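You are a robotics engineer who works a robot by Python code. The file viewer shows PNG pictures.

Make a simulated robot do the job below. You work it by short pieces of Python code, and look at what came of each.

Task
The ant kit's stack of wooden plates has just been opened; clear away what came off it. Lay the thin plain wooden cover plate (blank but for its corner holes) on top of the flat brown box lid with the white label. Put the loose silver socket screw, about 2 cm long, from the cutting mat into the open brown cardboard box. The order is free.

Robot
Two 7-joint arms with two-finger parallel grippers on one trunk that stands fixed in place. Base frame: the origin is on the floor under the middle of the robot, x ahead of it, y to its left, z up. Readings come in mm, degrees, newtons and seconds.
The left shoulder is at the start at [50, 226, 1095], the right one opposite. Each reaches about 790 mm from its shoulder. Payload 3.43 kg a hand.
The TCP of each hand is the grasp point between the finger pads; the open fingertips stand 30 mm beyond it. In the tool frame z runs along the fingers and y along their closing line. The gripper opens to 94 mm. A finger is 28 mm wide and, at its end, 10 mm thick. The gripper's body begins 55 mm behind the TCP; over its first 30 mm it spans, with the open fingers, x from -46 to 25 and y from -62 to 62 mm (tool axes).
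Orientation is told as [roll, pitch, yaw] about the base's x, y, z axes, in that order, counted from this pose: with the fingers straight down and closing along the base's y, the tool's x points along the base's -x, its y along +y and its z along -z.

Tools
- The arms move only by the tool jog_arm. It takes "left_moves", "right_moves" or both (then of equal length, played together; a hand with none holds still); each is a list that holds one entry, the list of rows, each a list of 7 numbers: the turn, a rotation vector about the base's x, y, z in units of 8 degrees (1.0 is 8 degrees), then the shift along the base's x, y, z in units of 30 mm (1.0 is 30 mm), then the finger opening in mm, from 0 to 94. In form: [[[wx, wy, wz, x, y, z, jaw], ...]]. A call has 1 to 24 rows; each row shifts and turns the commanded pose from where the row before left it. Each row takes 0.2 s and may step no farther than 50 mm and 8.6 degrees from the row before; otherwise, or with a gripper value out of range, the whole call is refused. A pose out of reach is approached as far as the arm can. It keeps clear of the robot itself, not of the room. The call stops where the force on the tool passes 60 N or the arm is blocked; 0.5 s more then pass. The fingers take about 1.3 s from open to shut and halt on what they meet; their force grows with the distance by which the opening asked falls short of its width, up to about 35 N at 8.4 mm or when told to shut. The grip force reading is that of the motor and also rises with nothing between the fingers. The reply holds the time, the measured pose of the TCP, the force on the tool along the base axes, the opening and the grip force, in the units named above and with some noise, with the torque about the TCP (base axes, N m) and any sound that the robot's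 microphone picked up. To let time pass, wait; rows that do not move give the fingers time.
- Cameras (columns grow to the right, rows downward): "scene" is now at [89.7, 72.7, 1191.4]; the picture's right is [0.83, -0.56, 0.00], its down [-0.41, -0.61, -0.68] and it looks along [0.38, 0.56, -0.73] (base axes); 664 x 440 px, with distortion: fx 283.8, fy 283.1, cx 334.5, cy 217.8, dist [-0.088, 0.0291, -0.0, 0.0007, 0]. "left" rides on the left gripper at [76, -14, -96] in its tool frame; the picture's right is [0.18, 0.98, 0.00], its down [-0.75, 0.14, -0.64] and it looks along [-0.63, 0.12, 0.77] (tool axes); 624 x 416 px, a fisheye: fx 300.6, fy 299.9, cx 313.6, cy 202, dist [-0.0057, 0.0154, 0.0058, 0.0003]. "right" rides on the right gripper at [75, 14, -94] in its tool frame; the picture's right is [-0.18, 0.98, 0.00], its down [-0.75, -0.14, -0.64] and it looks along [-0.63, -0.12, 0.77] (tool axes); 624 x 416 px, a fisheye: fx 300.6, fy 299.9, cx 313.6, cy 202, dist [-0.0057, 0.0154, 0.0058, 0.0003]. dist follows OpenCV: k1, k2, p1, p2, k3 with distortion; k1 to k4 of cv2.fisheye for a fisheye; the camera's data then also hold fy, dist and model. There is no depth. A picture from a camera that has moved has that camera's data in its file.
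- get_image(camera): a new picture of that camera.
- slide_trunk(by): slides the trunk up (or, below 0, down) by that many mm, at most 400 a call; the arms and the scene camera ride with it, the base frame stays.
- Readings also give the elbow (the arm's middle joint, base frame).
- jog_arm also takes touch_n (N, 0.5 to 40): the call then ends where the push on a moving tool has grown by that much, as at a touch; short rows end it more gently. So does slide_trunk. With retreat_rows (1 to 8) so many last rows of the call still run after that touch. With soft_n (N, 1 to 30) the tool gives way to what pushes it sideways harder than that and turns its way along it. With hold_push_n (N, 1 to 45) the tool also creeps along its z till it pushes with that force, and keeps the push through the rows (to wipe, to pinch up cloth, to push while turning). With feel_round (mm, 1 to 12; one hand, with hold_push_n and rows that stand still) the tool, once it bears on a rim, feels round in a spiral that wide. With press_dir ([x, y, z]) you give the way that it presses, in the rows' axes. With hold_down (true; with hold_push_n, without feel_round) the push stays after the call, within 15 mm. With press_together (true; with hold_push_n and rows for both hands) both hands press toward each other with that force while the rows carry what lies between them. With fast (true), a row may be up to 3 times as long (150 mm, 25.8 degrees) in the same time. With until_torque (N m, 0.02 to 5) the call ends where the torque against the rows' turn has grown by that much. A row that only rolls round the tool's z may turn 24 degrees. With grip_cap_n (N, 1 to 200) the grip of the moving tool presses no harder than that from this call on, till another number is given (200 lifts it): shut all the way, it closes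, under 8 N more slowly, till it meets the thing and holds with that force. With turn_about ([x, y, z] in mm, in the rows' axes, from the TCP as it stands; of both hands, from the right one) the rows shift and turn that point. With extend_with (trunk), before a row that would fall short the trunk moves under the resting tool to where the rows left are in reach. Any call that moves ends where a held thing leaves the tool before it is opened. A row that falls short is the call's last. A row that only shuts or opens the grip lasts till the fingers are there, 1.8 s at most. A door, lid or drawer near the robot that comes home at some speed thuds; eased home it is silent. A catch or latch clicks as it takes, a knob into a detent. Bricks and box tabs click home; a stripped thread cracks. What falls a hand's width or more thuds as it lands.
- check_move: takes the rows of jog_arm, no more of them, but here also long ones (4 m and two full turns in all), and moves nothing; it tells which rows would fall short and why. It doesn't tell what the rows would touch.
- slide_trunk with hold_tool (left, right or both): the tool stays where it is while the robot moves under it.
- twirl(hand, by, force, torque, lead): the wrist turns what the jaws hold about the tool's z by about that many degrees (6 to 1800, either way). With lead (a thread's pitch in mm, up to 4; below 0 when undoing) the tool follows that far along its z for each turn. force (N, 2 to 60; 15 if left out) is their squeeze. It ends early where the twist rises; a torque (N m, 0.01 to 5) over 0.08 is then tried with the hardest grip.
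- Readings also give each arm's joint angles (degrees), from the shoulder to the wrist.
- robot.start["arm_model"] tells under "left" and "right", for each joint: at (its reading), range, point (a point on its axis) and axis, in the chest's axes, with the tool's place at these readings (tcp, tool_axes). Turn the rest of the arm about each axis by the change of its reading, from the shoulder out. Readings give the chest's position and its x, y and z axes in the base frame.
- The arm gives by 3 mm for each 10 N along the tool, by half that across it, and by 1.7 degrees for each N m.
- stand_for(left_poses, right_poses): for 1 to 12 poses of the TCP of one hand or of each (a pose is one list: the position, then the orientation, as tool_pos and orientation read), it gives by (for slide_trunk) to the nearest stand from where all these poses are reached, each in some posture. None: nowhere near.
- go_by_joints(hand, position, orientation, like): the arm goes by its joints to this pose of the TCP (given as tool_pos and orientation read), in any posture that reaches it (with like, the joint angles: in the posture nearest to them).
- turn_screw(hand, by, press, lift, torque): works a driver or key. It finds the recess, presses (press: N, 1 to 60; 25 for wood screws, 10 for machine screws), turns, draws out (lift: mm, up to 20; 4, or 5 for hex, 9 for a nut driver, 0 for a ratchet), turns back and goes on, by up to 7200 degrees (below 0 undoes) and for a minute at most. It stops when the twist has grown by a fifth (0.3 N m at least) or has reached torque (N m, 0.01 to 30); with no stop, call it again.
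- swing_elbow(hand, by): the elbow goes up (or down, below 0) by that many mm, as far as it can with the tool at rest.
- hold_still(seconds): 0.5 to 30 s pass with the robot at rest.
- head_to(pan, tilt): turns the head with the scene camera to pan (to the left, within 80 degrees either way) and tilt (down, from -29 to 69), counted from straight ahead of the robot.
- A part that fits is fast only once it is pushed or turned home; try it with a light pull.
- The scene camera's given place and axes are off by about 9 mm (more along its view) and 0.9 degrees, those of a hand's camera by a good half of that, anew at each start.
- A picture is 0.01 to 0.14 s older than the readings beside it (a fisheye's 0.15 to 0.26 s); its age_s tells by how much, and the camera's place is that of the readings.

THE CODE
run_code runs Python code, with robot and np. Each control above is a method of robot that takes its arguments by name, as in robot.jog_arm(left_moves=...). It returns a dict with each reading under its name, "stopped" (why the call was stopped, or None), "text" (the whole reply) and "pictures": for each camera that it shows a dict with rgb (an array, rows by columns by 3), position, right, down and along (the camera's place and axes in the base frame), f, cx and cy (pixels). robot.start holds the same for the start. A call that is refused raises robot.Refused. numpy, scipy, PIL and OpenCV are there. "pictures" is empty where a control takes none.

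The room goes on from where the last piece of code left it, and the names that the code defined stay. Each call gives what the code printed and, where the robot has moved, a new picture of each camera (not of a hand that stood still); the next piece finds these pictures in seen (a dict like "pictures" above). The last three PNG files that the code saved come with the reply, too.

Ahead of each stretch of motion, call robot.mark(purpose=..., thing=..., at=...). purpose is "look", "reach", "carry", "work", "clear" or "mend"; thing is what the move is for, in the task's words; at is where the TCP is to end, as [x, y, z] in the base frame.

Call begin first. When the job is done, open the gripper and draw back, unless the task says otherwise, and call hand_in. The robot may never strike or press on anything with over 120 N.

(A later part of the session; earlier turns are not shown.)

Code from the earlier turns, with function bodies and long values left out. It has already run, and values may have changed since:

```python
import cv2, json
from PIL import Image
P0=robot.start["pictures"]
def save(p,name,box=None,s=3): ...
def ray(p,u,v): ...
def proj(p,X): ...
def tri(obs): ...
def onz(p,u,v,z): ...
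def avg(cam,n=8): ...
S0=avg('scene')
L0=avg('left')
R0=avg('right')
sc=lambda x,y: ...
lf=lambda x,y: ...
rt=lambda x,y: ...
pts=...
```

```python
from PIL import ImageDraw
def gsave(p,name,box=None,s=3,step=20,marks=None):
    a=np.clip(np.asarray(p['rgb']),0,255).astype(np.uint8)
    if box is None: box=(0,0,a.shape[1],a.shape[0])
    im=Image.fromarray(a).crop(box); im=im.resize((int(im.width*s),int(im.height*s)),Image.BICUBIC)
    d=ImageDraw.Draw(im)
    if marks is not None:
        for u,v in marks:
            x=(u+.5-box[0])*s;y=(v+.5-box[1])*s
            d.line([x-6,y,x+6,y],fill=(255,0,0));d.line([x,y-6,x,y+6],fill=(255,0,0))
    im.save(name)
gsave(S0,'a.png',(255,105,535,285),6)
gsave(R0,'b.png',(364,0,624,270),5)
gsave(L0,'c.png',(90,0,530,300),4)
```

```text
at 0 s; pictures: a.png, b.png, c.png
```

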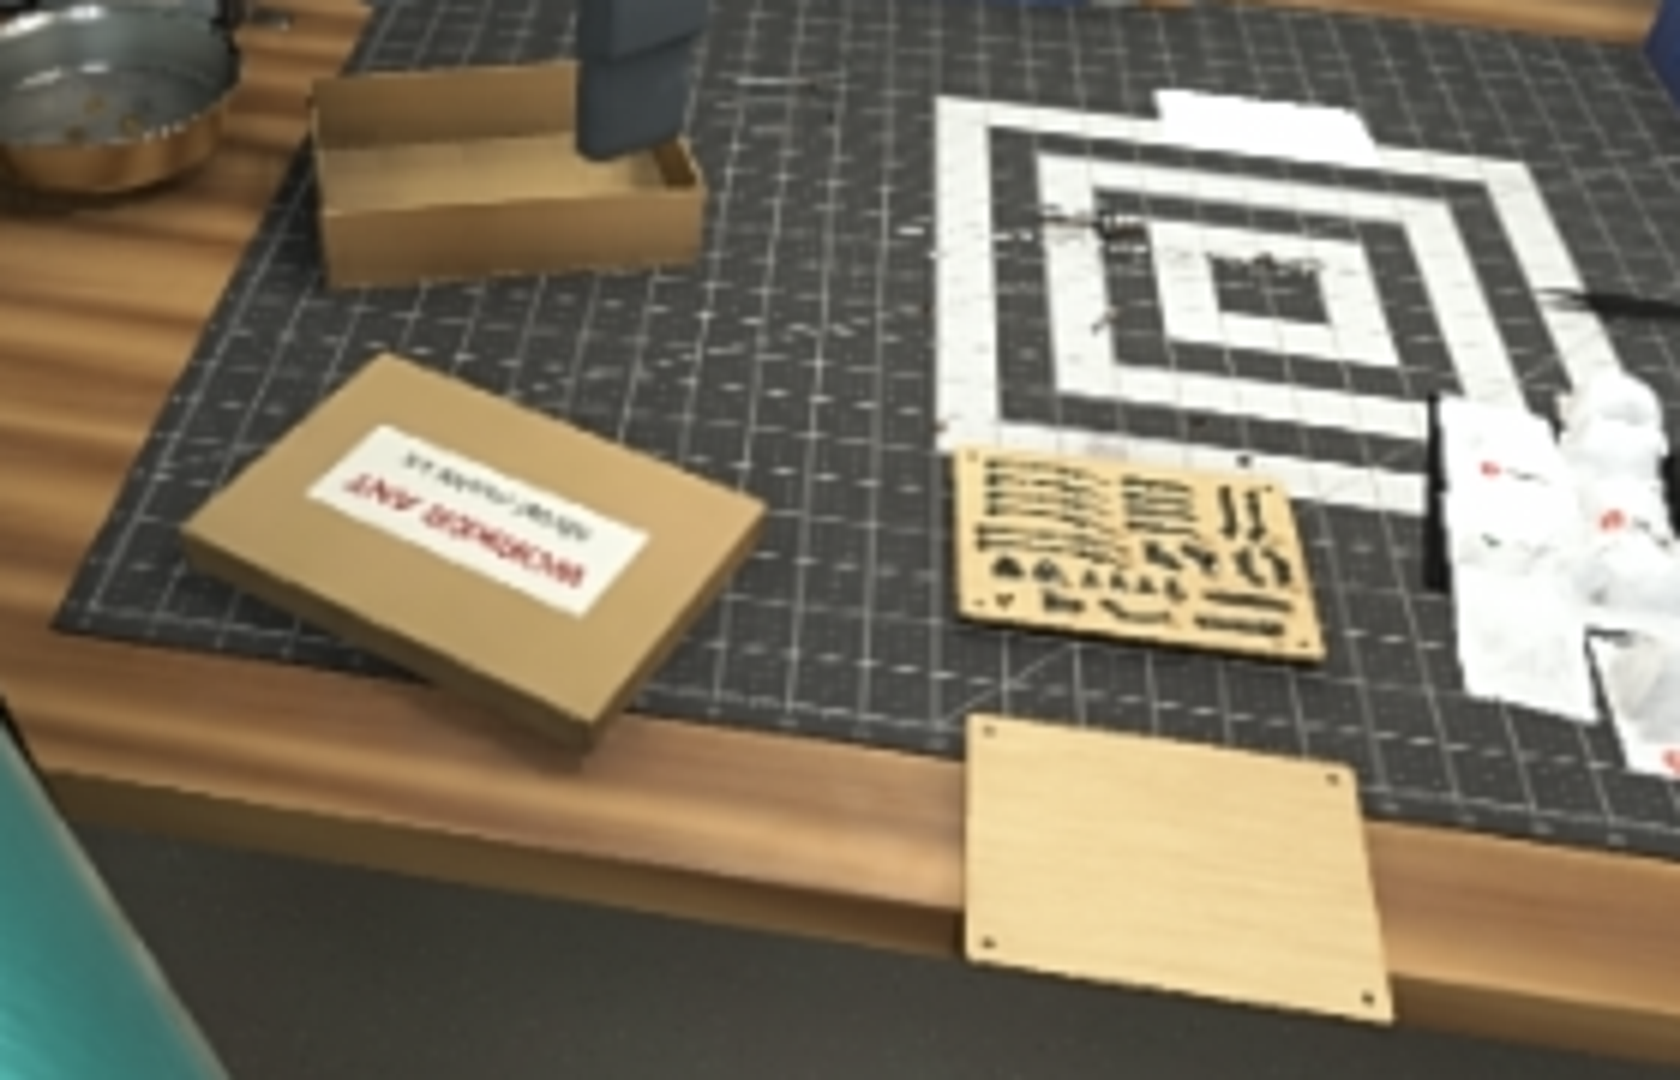

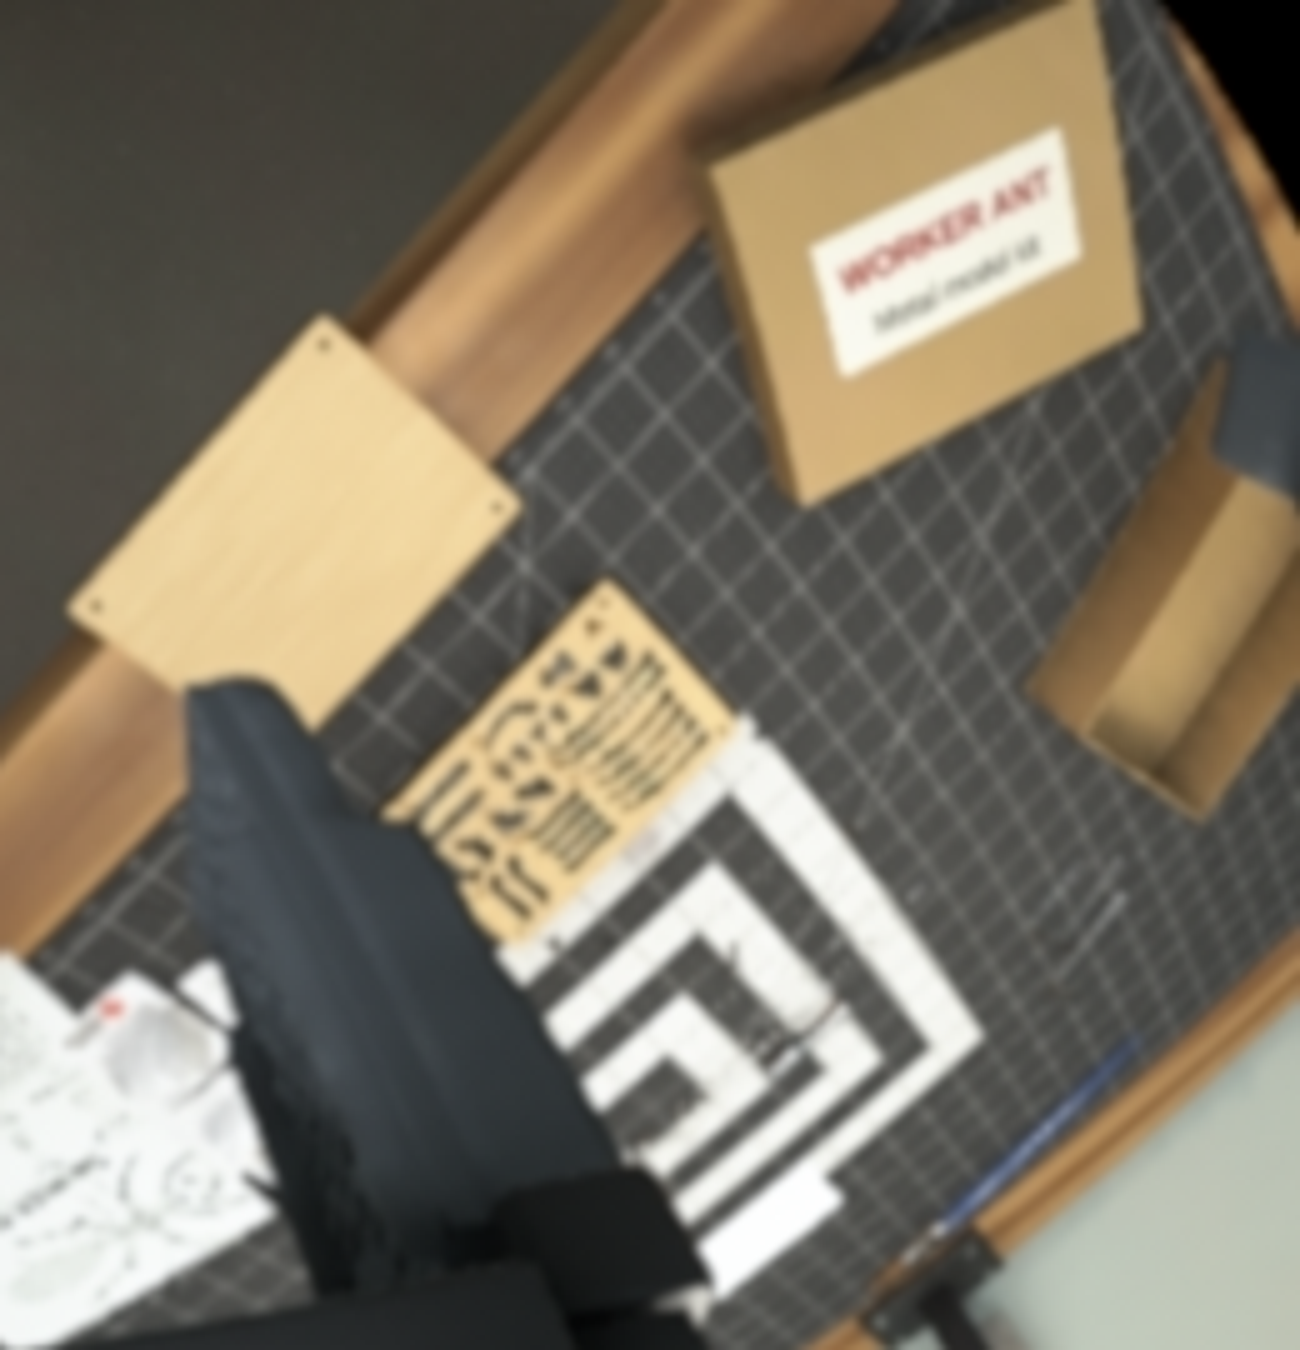

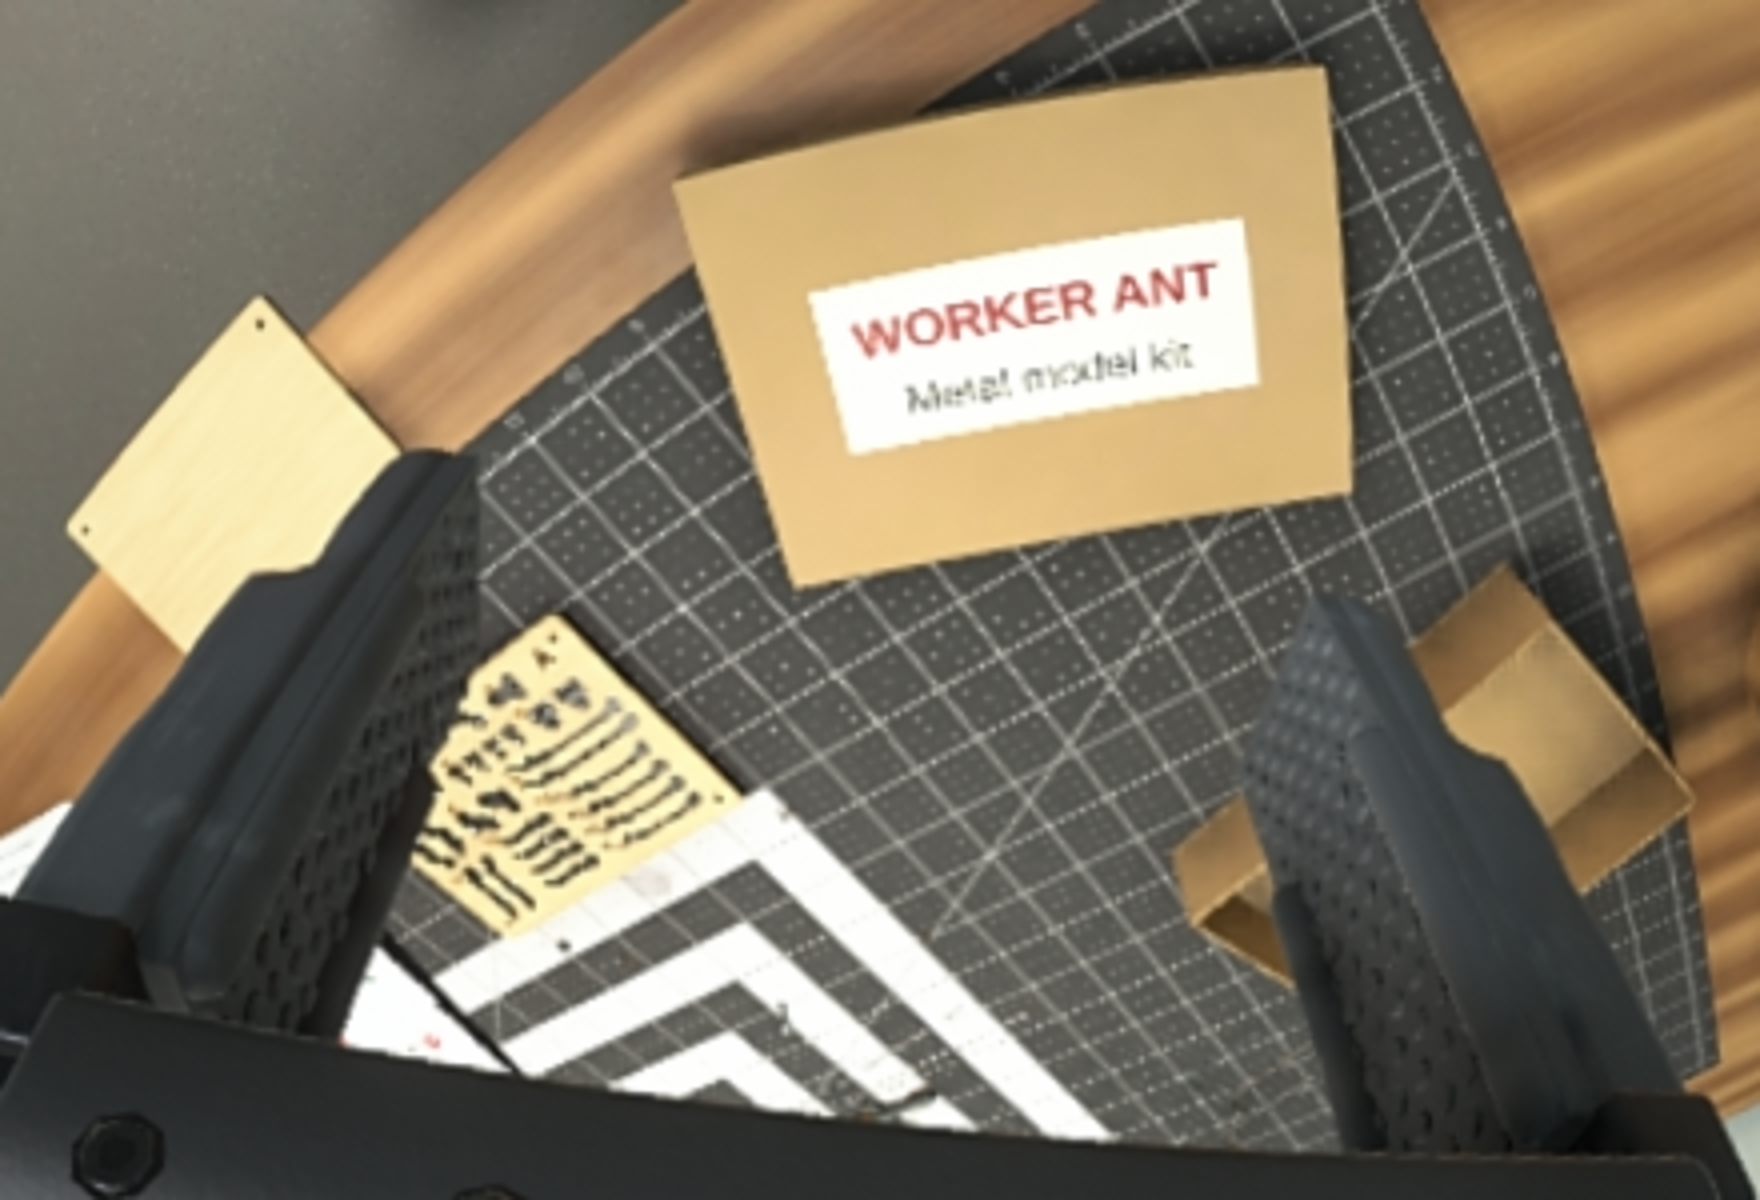

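```python
from scipy.optimize import least_squares
from scipy.spatial.transform import Rotation as Rot
VIEWS={'S0':('scene',S0),'L0':('left',L0),'R0':('right',R0)}
OBS=[]
def add(view,x0,y0,s,d):
    for k,(x,y) in d.items(): OBS.append((view,k,x0+x/s-.5,y0+y/s-.5))
add('S0',255,105,6,{'pl.nl':(988,943),'pl.nr':(1368,999),'pl.fl':(989,731),'pl.fr':(1332,778),
 'lid.a':(592,724),'lid.b':(768,505),'lid.c':(384,352),'lid.d':(180,527),
 'lid.la':(581,618),'lid.lb':(650,533),'lid.lc':(381,424),'lid.ld':(305,493),
 'mat.1':(1001,419),'mat.2':(1058,389),'mat.3':(1115,364),'mat.4':(1170,338),'mat.5':(1221,314),'mat.dot':(1244,460),
 'mat.f0':(936,95),'mat.f1':(988,125),'mat.f2':(1036,153),'mat.f3':(1093,186),
 'bb.l':(331,290),'bb.r':(698,262),'bt.nl':(322,216),'bt.nr':(704,187),'bt.fl':(312,81),'screw':(1103,321)})
add('R0',364,0,5,{'pl.nl':(323,344),'pl.nr':(96,606),'pl.fl':(497,507),
 'lid.a':(711,171),'lid.b':(803,508),'lid.c':(1144,325),
 'lid.la':(809,247),'lid.lb':(843,379),'lid.lc':(1083,256),'lid.ld':(1060,125),
 'mat.1':(732,792),'mat.2':(714,861),'mat.3':(699,935),'mat.4':(684,993),'mat.5':(669,1056),'mat.dot':(556,943),
 'mat.f0':(985,1035),'mat.f1':(927,1047),'mat.f2':(884,1055),'mat.f3':(824,1071),
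 'bb.r':(1027,689),'bt.nr':(1084,738),'bt.fr':(1201,821),'screw':(733,959)})
add('L0',90,0,4,{'pl.nl':(260,324),'pl.nr':(85,529),
 'lid.a':(673,183),'lid.b':(795,589),'lid.c':(1352,491),'lid.d':(1325,67),
 'lid.la':(808,293),'lid.lb':(850,455),'lid.lc':(1259,383),'lid.ld':(1243,217),
 'mat.1':(755,859),'mat.2':(744,922),'mat.3':(737,981),'mat.4':(730,1031),'mat.5':(724,1079),'mat.dot':(564,945),
 'bb.l':(1508,563),'bb.r':(1172,853),'bt.nl':(1551,623),'bt.nr':(1193,925),'bt.fl':(1694,799),'screw':(785,1018)})
def corr(p,e):
    q=dict(p);B=np.stack([p['right'],p['down'],p['along']],1)
    U,_,Vt=np.linalg.svd(B);B=U@Vt
    q['position']=np.array(p['position'])+B@e[:3]
    B2=B@Rot.from_rotvec(np.radians(e[3:])).as_matrix()
    q['right'],q['down'],q['along']=B2.T
    return q
CAMS=['scene','left','right'];ZPRI={}
def bundle(verbose=True):
    global E,PT,VE
    names=sorted({o[1] for o in OBS});groups=sorted({n.split('.')[0] for n in names});vs=list(VIEWS)
    x0=[np.zeros(18),np.zeros(6*len(vs)),np.full(len(groups),750.)]
    for n in names:
        o=[o for o in OBS if o[1]==n][0];x0.append(onz(VIEWS[o[0]][1],o[2],o[3],750)[:2])
    x0=np.concatenate(x0);n1=18+6*len(vs);n2=n1+len(groups)
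    def un(x):
        E={c:x[6*i:6*i+6] for i,c in enumerate(CAMS)}
        VE={v:x[18+6*i:24+6*i] for i,v in enumerate(vs)}
        Z=dict(zip(groups,x[n1:n2]))
        return E,VE,{n:np.r_[x[n2+2*i:n2+2*i+2],Z[n.split('.')[0]]] for i,n in enumerate(names)},Z
    def res(x):
        E,VE,PT,Z=un(x);C={v:corr(p,E[c]+VE[v]) for v,(c,p) in VIEWS.items()}
        r=[(proj(C[v],PT[n])[0]-[u,w])/0.4 for v,n,u,w in OBS]
        r+=[E['scene']/[5,5,8,.55,.55,.55],E['left']/[3,3,4.5,.32,.32,.32],E['right']/[3,3,4.5,.32,.32,.32]]
        r+=[VE[v]/[.4,.4,.4,.06,.06,.06] for v in vs]
        r+=[[(Z[g]-z)/s] for g,(z,s) in ZPRI.items()]
        return np.concatenate(r)
    s=least_squares(res,x0,loss='soft_l1',f_scale=2,x_scale='jac')
    E,VE,PT,Z=un(s.x);sd=np.sqrt(np.diag(np.linalg.pinv(s.jac.T@s.jac)));_,_,SD,_=un(sd)
    r=res(s.x)[:2*len(OBS)].reshape(-1,2)*.4
    print('rms',np.sqrt((r**2).mean()));
    for o,e in zip(OBS,r):
        if np.hypot(*e)>1: print('bad',o[:2],e.round(1))
    for c in CAMS: print(c,E[c].round(2))
    if verbose:
        for n in names: print(n,PT[n].round(1),SD[n].round(1))
bundle()
for a,b in [('pl.nl','pl.nr'),('pl.fl','pl.fr'),('pl.nl','pl.fl'),('pl.nr','pl.fr'),('lid.a','lid.b'),('lid.b','lid.c'),('mat.1','mat.5'),('mat.1','mat.f1'),('bt.nl','bt.nr'),('bt.nl','bt.fl')]:
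    d=PT[b]-PT[a];print(a,b,np.linalg.norm(d).round(1),np.degrees(np.arctan2(d[1],d[0])).round(1))
```

```text
rms 0.206017452601653
scene [ 4.81 -0.53 -2.98  0.   -0.07 -0.47]
left [-0.53  1.08 10.57  0.   -0.09 -0.18]
right [  0.23  -2.61 -18.55   0.48   0.17   0.21]
bb.l [399.8 644.2 752.2] [5.3 6.6 8. ]
bb.r [551.4 566.9 752.2] [6.9 5.6 8. ]
bt.fl [455.3 751.1 790.5] [6.  8.3 7.5]
bt.fr [606.8 676.7 790.5] [7.6 7.3 7.5]
bt.nl [400.5 644.  790.5] [5.3 6.5 7.5]
bt.nr [552.6 569.1 790.5] [6.9 5.6 7.5]
lid.a [333.1 355.2 770.4] [4.5 3.  7.3]
lid.b [453.3 406.3 770.4] [5.5 3.5 7.3]
lid.c [383.  567.4 770.4] [5.  5.3 7.3]
lid.d [263.6 517.  770.4] [4.2 4.6 7.3]
lid.la [358.7 396.2 770.4] [4.7 3.4 7.3]
lid.lb [405.4 416.2 770.4] [5.1 3.6 7.3]
lid.lc [357.4 526.8 770.4] [4.8 4.8 7.3]
lid.ld [311.2 507.1 770.4] [4.4 4.5 7.3]
mat.1 [584.2 407.5 753.5] [7.  3.8 7.8]
mat.2 [619.2 407.  753.5] [7.4 3.8 7.8]
mat.3 [656.6 407.4 753.5] [7.9 3.9 7.8]
mat.4 [690.9 407.2 753.5] [8.3 3.9 7.8]
mat.5 [727.8 407.5 753.5] [8.8 4.  7.8]
mat.dot [649.5 332.5 753.5] [7.7 3.3 7.8]
mat.f0 [758.3 620.7 753.5] [9.4 6.5 7.8]
mat.f1 [758.4 581.  753.5] [9.3 6.1 7.8]
mat.f2 [757.9 549.3 753.5] [9.3 5.7 7.8]
mat.f3 [759.9 511.4 753.5] [9.3 5.3 7.8]
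pl.fl [453.2 286.6 754.1] [5.5 2.9 7.6]
pl.fr [537.6 204.7 754.1] [6.6 2.8 7.6]
pl.nl [390.8 224.  754.1] [4.9 2.5 7.6]
pl.nr [473.2 142.1 754.1] [5.7 2.8 7.6]
screw [675.1 430.7 754. ] [8.2 4.1 7.9]
pl.nl pl.nr 116.2 -44.8
pl.fl pl.fr 117.6 -44.1
pl.nl pl.fl 88.3 45.1
pl.nr pl.fr 89.8 44.2
lid.a lid.b 130.6 23.0
lid.b lid.c 175.7 113.6
mat.1 mat.5 143.6 -0.0
mat.1 mat.f1 245.9 44.9
bt.nl bt.nr 169.5 -26.2
bt.nl bt.fl 120.3 62.9
at 0 s; pictures: none, as the robot has not moved
```

```python
R_DOWN=np.diag([-1.,1,-1])
def Rtool(o): return Rot.from_euler('xyz',o,degrees=True).as_matrix()@R_DOWN
def ori(R): return Rot.from_matrix(R@R_DOWN).as_euler('xyz',degrees=True)
tips=np.array([[x,y,z] for x in(-14,0,14) for y in(-47,47) for z in (30,)]+[[0,57,30],[0,-57,30]],float)
st=robot.start
TL=np.array(st['left_tool_pos'])+tips@Rtool(st['left_orientation']).T
TR=np.array(st['right_tool_pos'])+tips@Rtool(st['right_orientation']).T
gsave(L0,'a.png',(40,90,560,370),3.5,marks=proj(corr(L0,E['left']),TL))
gsave(R0,'b.png',(110,110,540,360),4,marks=proj(corr(R0,E['right']),TR))
gsave(S0,'c.png',(290,10,664,190),5,marks=proj(corr(S0,E['scene']),np.r_[TL,TR]))
print(L0['position'],R0['position'],S0['position'])
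print(robot.get_image(camera='left')['text'])
```

```text
[ 259.3  403.6 1103. ] [ 270.8   63.4 1192.7] [  89.7   72.7 1191.4]
taken
at 0 s; pictures: a.png, b.png, c.png
```

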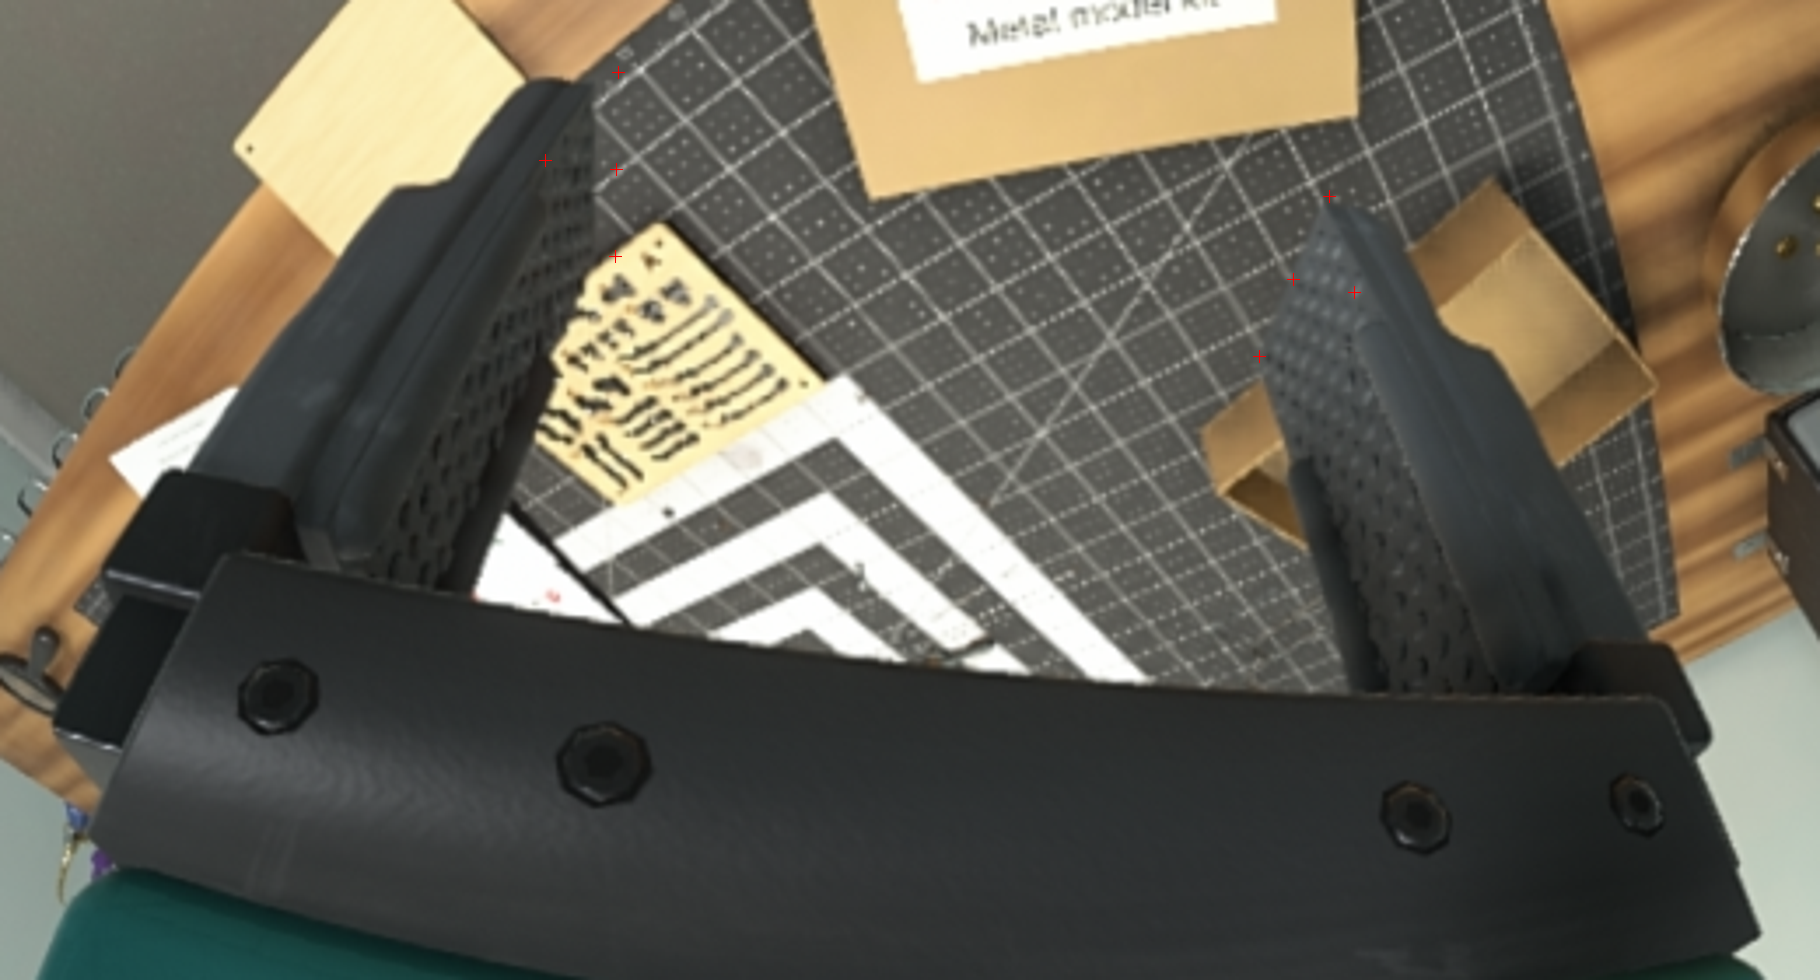

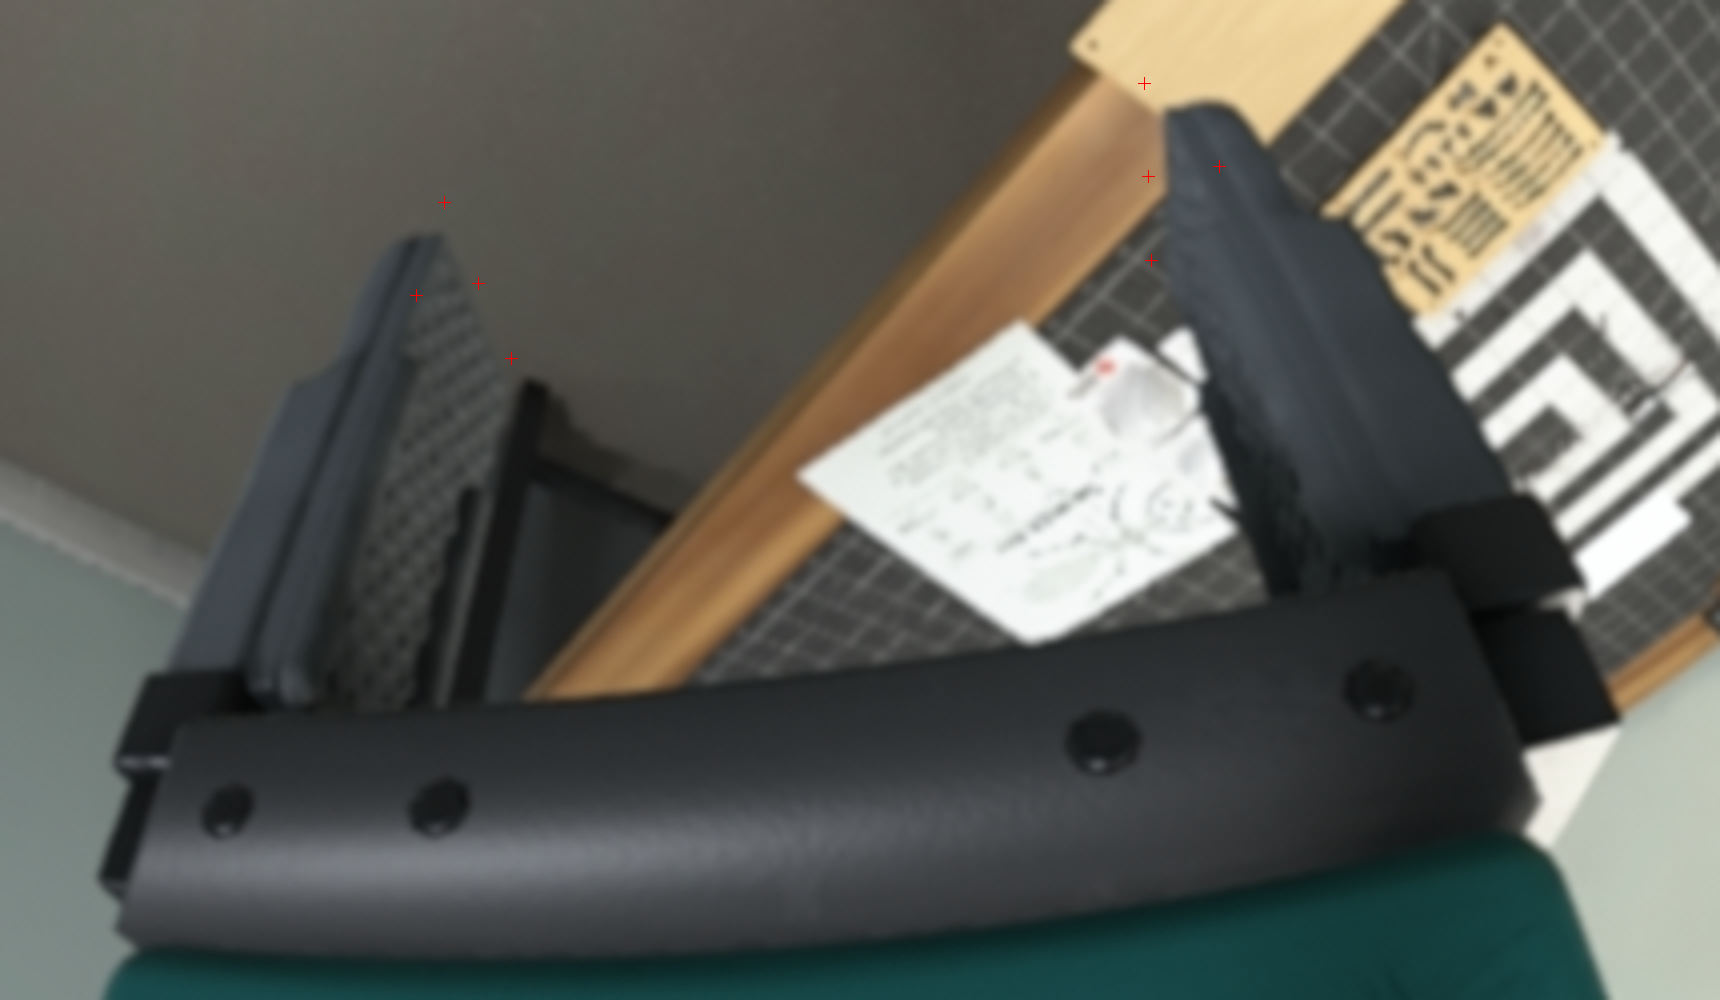

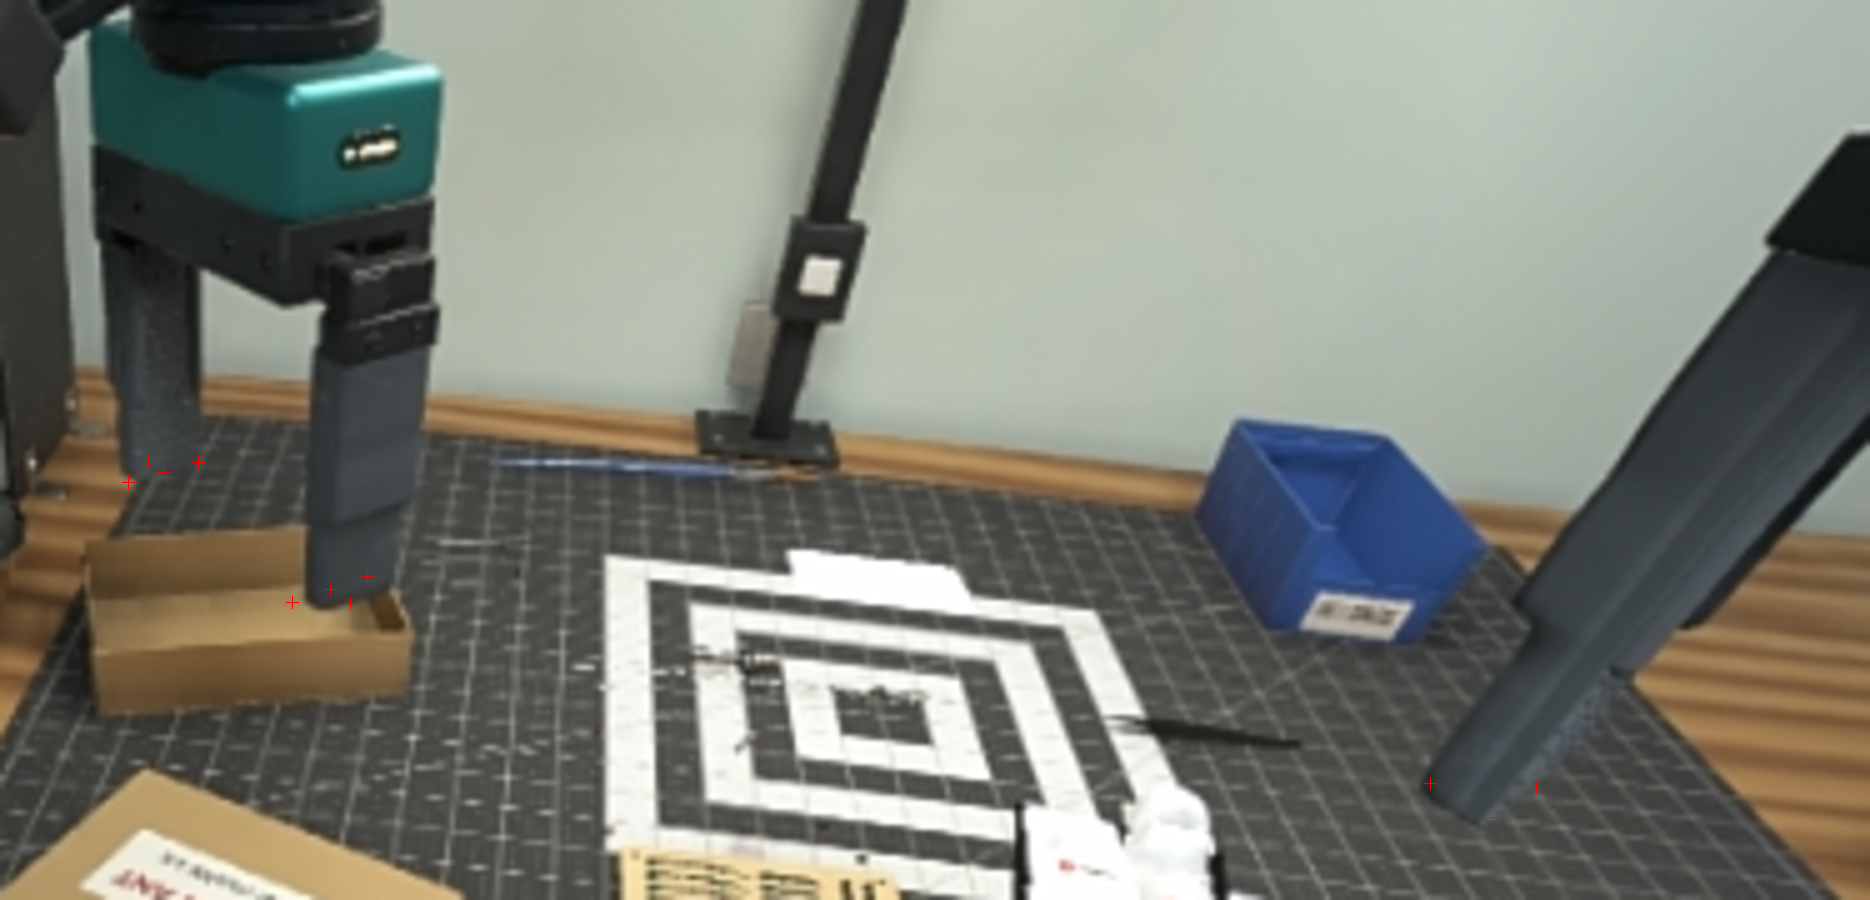

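```python
GOB=[]  # view, tcp, R, feature, u, v
def gadd(view,hand,x0,y0,s,d):
    t=np.array(st[hand+'_tool_pos']);R=Rtool(st[hand+'_orientation'])
    for k,(x,y) in d.items(): GOB.append((view,t,R,k,x0+x/s-.5,y0+y/s-.5))
gadd('L0','left',40,90,3.5,{'s-2':(279,696),'s-1':(604,764),'s+1':(1416,819),'s+2':(1637,803),'t-':(594,84),'t+':(1321,203)})
gadd('R0','right',110,110,4,{'s-2':(228,810),'s-1':(439,806),'s+1':(1103,741),'s+2':(1378,690),'t-':(441,234),'t+':(1164,111)})
gadd('S0','left',290,10,5,{'s-2':(265,259),'s-1':(226,243),'s+1':(138,206),'s+2':(104,189),'t+':(134,478)})
FS=0.004
def bundle(verbose=True):
    global E,PT,VE,G,FE
    names=sorted({o[1] for o in OBS});groups=sorted({n.split('.')[0] for n in names});vs=list(VIEWS)
    x0=[np.zeros(18),np.zeros(6*len(vs)),np.full(len(groups),750.)]
    for n in names:
        o=[o for o in OBS if o[1]==n][0];x0.append(onz(VIEWS[o[0]][1],o[2],o[3],750)[:2])
    x0.append([25,25,47,-65,12.5,29,0,0,0])
    x0=np.concatenate(x0);n1=18+6*len(vs);n2=n1+len(groups)
    def un(x):
        E={c:x[6*i:6*i+6] for i,c in enumerate(CAMS)}
        VE={v:x[18+6*i:24+6*i] for i,v in enumerate(vs)}
        Z=dict(zip(groups,x[n1:n2]))
        return E,VE,{n:np.r_[x[n2+2*i:n2+2*i+2],Z[n.split('.')[0]]] for i,n in enumerate(names)},Z
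    def res(x):
        E,VE,PT,Z=un(x);C={v:corr(p,E[c]+VE[v]) for v,(c,p) in VIEWS.items()}
        g=x[-9:-3];fe=dict(zip(CAMS,x[-3:]))
        for v,(c,p) in VIEWS.items(): C[v]['f']*=1+fe[c];C[v]['fy']*=1+fe[c]
        F={'s-2':[g[0],-g[2],g[3]],'s-1':[g[0],-g[1],g[3]],'s+1':[g[0],g[1],g[3]],'s+2':[g[0],g[2],g[3]],'t-':[g[4],-47,g[5]],'t+':[g[4],47,g[5]]}
        r=[(proj(C[v],PT[n])[0]-[u,w])/0.4 for v,n,u,w in OBS]
        r+=[(proj(C[v],t+R@F[k])[0]-[u,w])/(1.2 if k[0]=='t' else .6) for v,t,R,k,u,w in GOB]
        r+=[E['scene']/[5,5,12,.55,.55,.55],E['left']/[3,3,10,.32,.32,.32],E['right']/[3,3,10,.32,.32,.32]]
        r+=[VE[v]/[.4,.4,.4,.06,.06,.06] for v in vs]
        r+=[[(Z[g_]-z)/s] for g_,(z,s) in ZPRI.items()]
        r+=[[(g[4]-12.5)/1.5,(g[5]-29)/1.2],x[-3:]/FS]
        return np.concatenate(r)
    s=least_squares(res,x0,loss='soft_l1',f_scale=2,x_scale='jac')
    E,VE,PT,Z=un(s.x);sd=np.sqrt(np.diag(np.linalg.pinv(s.jac.T@s.jac)));_,_,SD,_=un(sd)
    G=s.x[-9:-3];FE=dict(zip(CAMS,s.x[-3:]))
    rr=res(s.x);r=rr[:2*len(OBS)].reshape(-1,2)*.4
    print('rms',np.sqrt((r**2).mean()),'cost',s.cost,'G',G.round(1),'f',s.x[-3:].round(4));print(rr[2*len(OBS):2*len(OBS)+2*len(GOB)].round(1))
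    for o,e in zip(OBS,r):
        if np.hypot(*e)>1: print('bad',o[:2],e.round(1))
    for c in CAMS: print(c,E[c].round(2))
    if verbose:
        for n in names: print(n,PT[n].round(1),SD[n].round(1))
def cam(c,p,v=None):
    q=corr(p,E[c]+(VE[v] if v else 0));q['f']*=1+FE[c];q['fy']*=1+FE[c];return q
FS=.02;bundle(False)
FS=.004;bundle()
cS,cL,cR=cam('scene',S0,'S0'),cam('left',L0,'L0'),cam('right',R0,'R0')
zt=PT['mat.1'][2]-2
N=np.array([1,1,0])/2**.5;T=np.array([1,-1,0])/2**.5
for nm,c,pp in [('L',cL,[(90+x/4-.5,y/4-.5) for x,y in [(310,330),(98,573),(686,0),(0,698),(500,150)]]),('S',cS,[(255+x/6-.5,105+y/6-.5) for x,y in [(964,910),(1392,973),(1680,1015),(60,775)]]),('R',cR,[(364+x/5-.5,y/5-.5) for x,y in [(367,347),(105,647),(672,0)]])]:
    for u,v in pp:
        X=onz(c,u,v,zt);print('edge',nm,X.round(1),(X@N).round(1),(X@T).round(1))
for nm,c,pp in [('L',cL,[(90+x/4-.5,y/4-.5) for x,y in [(259,292),(64,527)]]),('S',cS,[(255+x/6-.5,105+y/6-.5) for x,y in [(966,961),(1395,1026),(967,712),(1352,763)]])]:
    for u,v in pp:
        X=onz(c,u,v,PT['pl.nl'][2]);print('corner',nm,X.round(1),(X@N).round(1),(X@T).round(1))
```

```text
rms 0.21118113247371986 cost 31.52062171566013 G [ 21.6  21.6  39.4 -63.3  12.2  28.6] f [-0.0073 -0.0024 -0.0029]
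[-0.3 -0.  -0.  -0.1  0.2 -0.7 -0.5  0.7  0.8  0.2  1.   0.4  0.1 -0.5
 -0.  -0.1 -0.3  0.4  0.2  0.3  1.3 -0.3 -0.2 -0.5 -0.3  1.1 -0.4  0.2
 -0.2 -1.   0.4 -0.4 -0.2 -0.6]
scene [ 4.62  1.99  2.02  0.2  -0.14 -0.23]
left [-0.32  1.04 13.7  -0.08  0.27  0.25]
right [ -1.31  -4.44 -14.66   0.54   0.26   0.6 ]
rms 0.21341897598356038 cost 31.882422053168895 G [ 21.7  21.6  39.3 -63.4  12.2  28.7] f [-0.0013 -0.0001 -0.0009]
[-0.2  0.  -0.  -0.2  0.2 -0.7 -0.4  0.8  0.8  0.2  1.   0.4 -0.  -0.4
  0.  -0.  -0.3  0.3  0.1  0.2  1.2 -0.3 -0.2 -0.5 -0.3  1.2 -0.4  0.3
 -0.2 -1.   0.4 -0.4 -0.2 -0.6]
scene [ 4.02  2.57 -0.76  0.26 -0.06 -0.21]
left [-0.26  1.1  13.44 -0.07  0.25  0.26]
right [ -1.41  -4.35 -14.94   0.56   0.31   0.6 ]
bb.l [403.9 651.4 747.4] [2.2 2.5 3. ]
bb.r [556.6 572.2 747.4] [2.9 2.1 3. ]
bt.fl [461.1 760.6 786.1] [2.5 3.4 2.7]
bt.fr [613.5 683.9 786.1] [3.2 3.6 2.7]
bt.nl [404.6 651.  786.1] [2.1 2.4 2.7]
bt.nr [557.9 574.1 786.1] [2.8 2.1 2.7]
lid.a [335.  358.5 765.4] [1.8 0.7 2. ]
lid.b [456.4 409.7 765.4] [2.1 1.  2. ]
lid.c [386.4 573.2 765.4] [2.  1.4 2. ]
lid.d [265.4 522.2 765.4] [1.8 1.  2. ]
lid.la [361.  399.7 765.4] [1.9 0.8 2. ]
lid.lb [408.2 419.8 765.4] [2.  0.9 2. ]
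lid.lc [360.3 532.  765.4] [1.9 1.2 2. ]
lid.ld [313.5 512.1 765.4] [1.8 1.  2. ]
mat.1 [589.  410.9 747.7] [2.5 1.3 2.6]
mat.2 [624.3 410.2 747.7] [2.7 1.4 2.6]
mat.3 [662.1 410.5 747.7] [2.9 1.5 2.6]
mat.4 [696.8 410.2 747.7] [3.1 1.5 2.6]
mat.5 [734.1 410.5 747.7] [3.3 1.6 2.6]
mat.dot [654.2 334.8 747.7] [2.9 1.3 2.6]
mat.f0 [767.4 627.5 747.7] [3.7 2.8 2.6]
mat.f1 [767.  586.9 747.7] [3.7 2.8 2.6]
mat.f2 [766.2 554.6 747.7] [3.7 2.5 2.6]
mat.f3 [767.7 515.9 747.7] [3.7 2.4 2.6]
pl.fl [456.6 289.6 746.9] [2.3 1.1 2.3]
pl.fr [541.5 206.4 746.9] [2.9 1.3 2.3]
pl.nl [393.1 226.2 746.9] [2.  0.8 2.3]
pl.nr [475.7 143.4 746.9] [2.3 1.  2.3]
screw [680.9 434.  748.4] [3.3 1.6 2.9]
edge L [394.9 243.7 745.7] 451.5 106.9
edge L [495.  145.  745.7] 452.5 247.5
edge L [285.1 352.6 745.7] 451.0 -47.7
edge L [562.7  75.9 745.7] 451.5 344.2
edge L [333.7 304.4 745.7] 451.2 20.7
edge S [396.3 240.4 745.7] 450.2 110.2
edge S [491.5 145.  745.7] 450.0 245.0
edge S [554.8  81.4 745.7] 449.9 334.7
edge S [181.1 453.9 745.7] 449.0 -192.9
edge R [395.6 241.6 745.7] 450.6 108.9
edge R [492.3 145.7 745.7] 451.1 245.1
edge R [282.6 355.1 745.7] 450.9 -51.3
corner L [382.5 226.3 746.9] 430.5 110.4
corner L [475.4 133.7 746.9] 430.7 241.7
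corner S [382.  225.6 746.9] 429.7 110.6
corner S [474.7 132.2 746.9] 429.1 242.1
corner S [457.6 300.4 746.9] 536.0 111.1
corner S [553.2 206.6 746.9] 537.3 245.1
at 0 s; pictures: none, as the robot has not moved
```

```python
AM=st['arm_model']['left']
def fk(q,chest=np.array([0.2,0.1,1094.9])):
    Rm=np.eye(3);t=np.zeros(3);P=[]
    for i in range(7):
        a=np.array(AM['axis'][i]);p=np.array(AM['point'][i]);P.append(Rm@p+t+chest)
        Ri=Rot.from_rotvec(a/np.linalg.norm(a)*np.radians(q[i]-AM['at'][i])).as_matrix()
        t=t+Rm@(p-Ri@p);Rm=Rm@Ri
    return Rm@np.array(AM['tcp'])+t+chest,Rm@np.array(AM['tool_axes']).T,np.array(P)
def Rtilt(az,tilt):  # fingers lean outward along azimuth az
    return Rtool([0,-tilt,az])
def Rside(az,pitch=0,ydown=True):
    a,p=np.radians([az,pitch]);z=np.array([np.cos(a)*np.cos(p),np.sin(a)*np.cos(p),-np.sin(p)])
    x=np.array([np.sin(a),-np.cos(a),0])*(1 if ydown else -1)
    return np.stack([x,np.cross(z,x),z],1)
last=st
def cur(): return np.array(last['left_tool_pos'],float),Rtool(last['left_orientation'])
def rows_from(poses,jaws):
    rows=[]
    for (p0,R0_),(p1,R1),j in zip(poses[:-1],poses[1:],jaws):
        rows.append([float(v) for v in np.r_[np.degrees(Rot.from_matrix(R1@R0_.T).as_rotvec())/8,(p1-p0)/30,j]])
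    return rows
def ease(n):
    if n<3: return np.linspace(0,1,n+1)
    w=np.minimum(1,np.minimum(np.arange(n)+.6,n-np.arange(n)-.4)/2.2);return np.r_[0,np.cumsum(w)/w.sum()]
def line(p1,R1,j0,j1=None,start=None,step=40,astep=7.5,n=None):
    p0,R0_=start if start else cur();p1=np.array(p1,float);rv=Rot.from_matrix(R1@R0_.T).as_rotvec()
    if n is None:
        n=1
        while np.diff(ease(n)).max()*max(np.linalg.norm(p1-p0)/step,np.degrees(np.linalg.norm(rv))/astep)>1:n+=1
    s=ease(n);j1=j0 if j1 is None else j1
    return rows_from([(p0+(p1-p0)*t,Rot.from_rotvec(rv*t).as_matrix()@R0_) for t in s],j0+(j1-j0)*s[1:])
def go(rows,**k):
    global last
    last=robot.jog_arm(left_moves=[rows],**k);print(last['text']);return last
a=onz(cS,370+607/9-.5,95+588/9-.5,749.5);b=onz(cS,370+637/9-.5,95+560/9-.5,749.5);print(a,b,np.degrees(np.arctan2(*(b-a)[1::-1])),np.linalg.norm(b-a))
a=onz(cL,170+806/7-.5,140+776/7-.5,749.5);b=onz(cL,170+820/7-.5,140+830/7-.5,749.5);print(a,b,np.degrees(np.arctan2(*(b-a)[1::-1])),np.linalg.norm(b-a))
SC=np.array([681,434,748.])
for tl in (20,24,28,32):
    R=Rtilt(18,tl);p=SC-R@[12,0,30]
    print(tl,p.round(),robot.stand_for(left_poses=[list(p)+list(ori(R))])['text'])
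    print(robot.check_move(left_moves=[line(p,R,30)])['text'])
for yd in (True,False):
    R1=Rside(45,0,yd);p1=N*416+T*197+[0,0,746];R2=Rside(23,0,yd);p2=np.array([280,405,767.])
    print(ori(R1),robot.stand_for(left_poses=[list(p1)+list(ori(R1)),list(p2)+list(ori(R2))])['text'])
    r=robot.check_move(left_moves=[line(p1-40*N,R1,30,n=8)+line(p1,R1,30,start=(p1-40*N,R1),n=1)+line(p2,R2,30,start=(p1,R1),n=4)]);print(r['text'],r.keys())
```

```text
[669.03045454 429.70424166 749.5       ] [688.0317831  434.53040113 749.5       ] 14.251237223280878 19.60465000958656
[670.81715784 430.83263067 749.5       ] [691.55148571 436.87009801 749.5       ] 16.234620059123362 21.59544776200774
20 [682. 434. 780.] by: None
left hand would fall short: row 12, 13 (row 12: the arm is stretched; short by 10.0 mm and 1.0 degrees; no clear posture reaches the last pose from here; it does with the tool turned by [9.0, -29.0, 0.0] degrees about the base axes; with extend_with the robot looks for a place from which the rows are in reach)
24 [680. 434. 780.] by: None
left hand would fall short: row 13 (row 13: the arm is stretched; short by 4.0 mm and 0.0 degrees; the last pose is in reach with the trunk moved by -50.0 mm; with extend_with the robot looks for a place from which the rows are in reach)
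28 [678. 433. 780.] by: None
every row is in reach
32 [676. 432. 780.] by: -100.0
every row is in reach
[-90.   0. 135.] by: None
left hand would fall short: row 4, 5, 6, 7, 8, 9, 10, 11, 12, 13 (row 4: joint 4 at its end (1 is at the shoulder); short by 63.0 mm and 24.0 degrees; another posture of the arm reaches the last pose; with extend_with the robot looks for a place from which the rows are in reach) dict_keys(['stopped', 'text', 'left hand would fall short', 'pictures'])
[ 90.   0. -45.] by: 0.0
left hand would fall short: row 7, 8, 9, 10, 11, 12, 13 (row 7: joint 3, 6 at its end (1 is at the shoulder); short by 31.0 mm and 8.0 degrees; another posture of the arm reaches the last pose; with extend_with the robot looks for a place from which the rows are in reach) dict_keys(['stopped', 'text', 'left hand would fall short', 'pictures'])
at 0 s; pictures: scene
```

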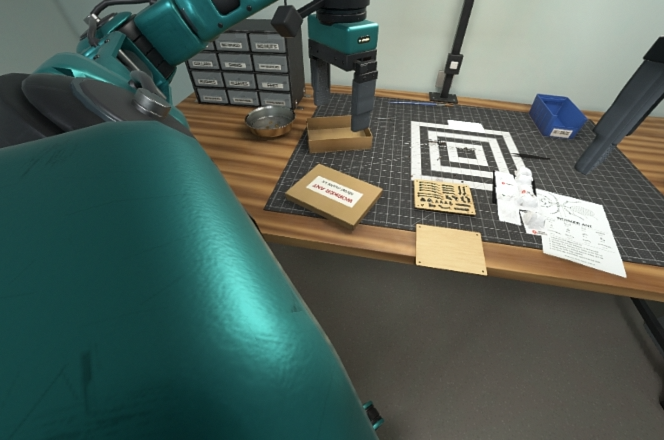

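```python
RNG=np.array(AM['range'])
def ik(p,R,q0,chest=np.array([0.2,0.1,1094.9]),fix=None,w=1e-3):
    def r(q):
        t,Rm,_=fk(q,chest);e=[t-p,np.degrees(Rot.from_matrix(Rm@R.T).as_rotvec())*3,(q-q0)*w]
        if fix: e.append([(q[fix[0]]-fix[1])*3])
        return np.concatenate(e)
    s=least_squares(r,np.clip(q0,RNG[:,0]+.1,RNG[:,1]-.1),bounds=(RNG[:,0],RNG[:,1]),max_nfev=40)
    return s.x,np.linalg.norm(r(s.x)[:6])
rs=np.random.RandomState(0)
import time;t0=time.time()
for yd in (True,False):
  for nm,p,R in [('grasp',N*416+T*197+[0,0,746],Rside(45,0,yd)),('place',np.array([280,405,767.]),Rside(23,0,yd))]:
    sol=[]
    for i in range(14):
        q,e=ik(p,R,rs.uniform(RNG[:,0],RNG[:,1]))
        if e<1: sol.append(q)
    print(yd,nm)
    for q in sorted(sol,key=lambda q:(q[5]>0,q[2])): print('  ',q.round(),fk(q)[2][3].round())
print(time.time()-t0)
```

```text
True grasp
   [  29.   14.  -81.   83.  -52. -115. -164.] [197. 282. 834.]
   [  21.   12.  -69.   83.  -63. -108. -169.] [163. 272. 816.]
   [  -6.  -15.  -22.   83. -109.  -68. -172.] [ 36. 140. 803.]
   [  -9.  -22.  -14.   83. -120.  -61. -168.] [ 26. 105. 816.]
   [  -9.  -23.  -13.   83. -121.  -61. -168.] [ 25. 103. 817.]
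   [ 10.   6. -53.  83. 102.  96.   6.] [114. 244. 798.]
   [ -9. -21. -15.  83.  62.  62.  11.] [ 27. 110. 814.]
   [ -9. -23. -13.  83.  59.  61.  12.] [ 25. 103. 817.]
True place
   [ -31.   68.  -42.  117.  -75.  -85. -137.] [ -2. 503. 981.]
   [ -47.    3.   19.  116. -141.  -19. -112.] [-158.  250.  874.]
   [-40. -12.  31. 116. 152. -17. -52.] [-127.  172.  853.]
   [-19.  72. -58. 116. 108.  90.  45.] [ 25. 509. 987.]
   [-50.  50. -12. 117.  93.  64.  40.] [-89. 455. 951.]
   [-41. -10.  29. 117. -21.  16. 121.] [-132.  180.  855.]
   [-35. -18.  36. 117. -50.  22. 146.] [-106.  142.  847.]
   [159. 109. 126. 116. 107.  89.  44.] [ 20. 508. 986.]
   [  50.  -23.  138.  116. -117.  104.  156.] [260. 119. 902.]
False grasp
   [  29.   14.  -81.   83.  -52. -115.   16.] [197. 282. 834.]
   [  24.   13.  -74.   83.  -58. -111.   13.] [177. 277. 823.]
   [ 11.   7. -55.  83. -76. -97.   7.] [119. 247. 799.]
   [  -9.  -23.  -13.   83. -121.  -61.   12.] [ 25. 103. 817.]
   [  26.   14.  -77.   83.  125.  113. -166.] [186. 280. 828.]
   [  18.   11.  -66.   83.  114.  105. -171.] [152. 267. 811.]
   [  -9.  -23.  -13.   83.   59.   61. -168.] [ 25. 103. 817.]
False place
   [  40.   71. -125.  117.  -60. -107.   52.] [ 113.  509. 1002.]
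   [-29.  69. -45. 117. -75. -86.  43.] [  4. 505. 982.]
   [-50.  50. -12. 117. -87. -64.  40.] [-89. 455. 950.]
   [ -45.   -2.   23.  116. -161.  -16.   86.] [-150.  222.  866.]
   [ -44.   -3.   23.  116. -163.  -16.   88.] [-150.  220.  865.]
   [-36. -18.  36. 116. 132. -21. 145.] [-108.  144.  848.]
   [-33. -21.  40. 116. 122. -25. 152.] [-92. 126. 845.]
   [ -45.   58.  -21.  116.   98.   73. -139.] [-56. 479. 964.]
   [ -49.   50.  -13.  116.   93.   65. -140.] [-87. 457. 952.]
   [ -48.    7.   16.  117.   50.   22. -120.] [-160.  270.  879.]
   [ 145.  113.  143.  116.  103.   83. -137.] [-12. 500. 978.]
2.1604881286621094
at 0 s; pictures: none, as the robot has not moved
```

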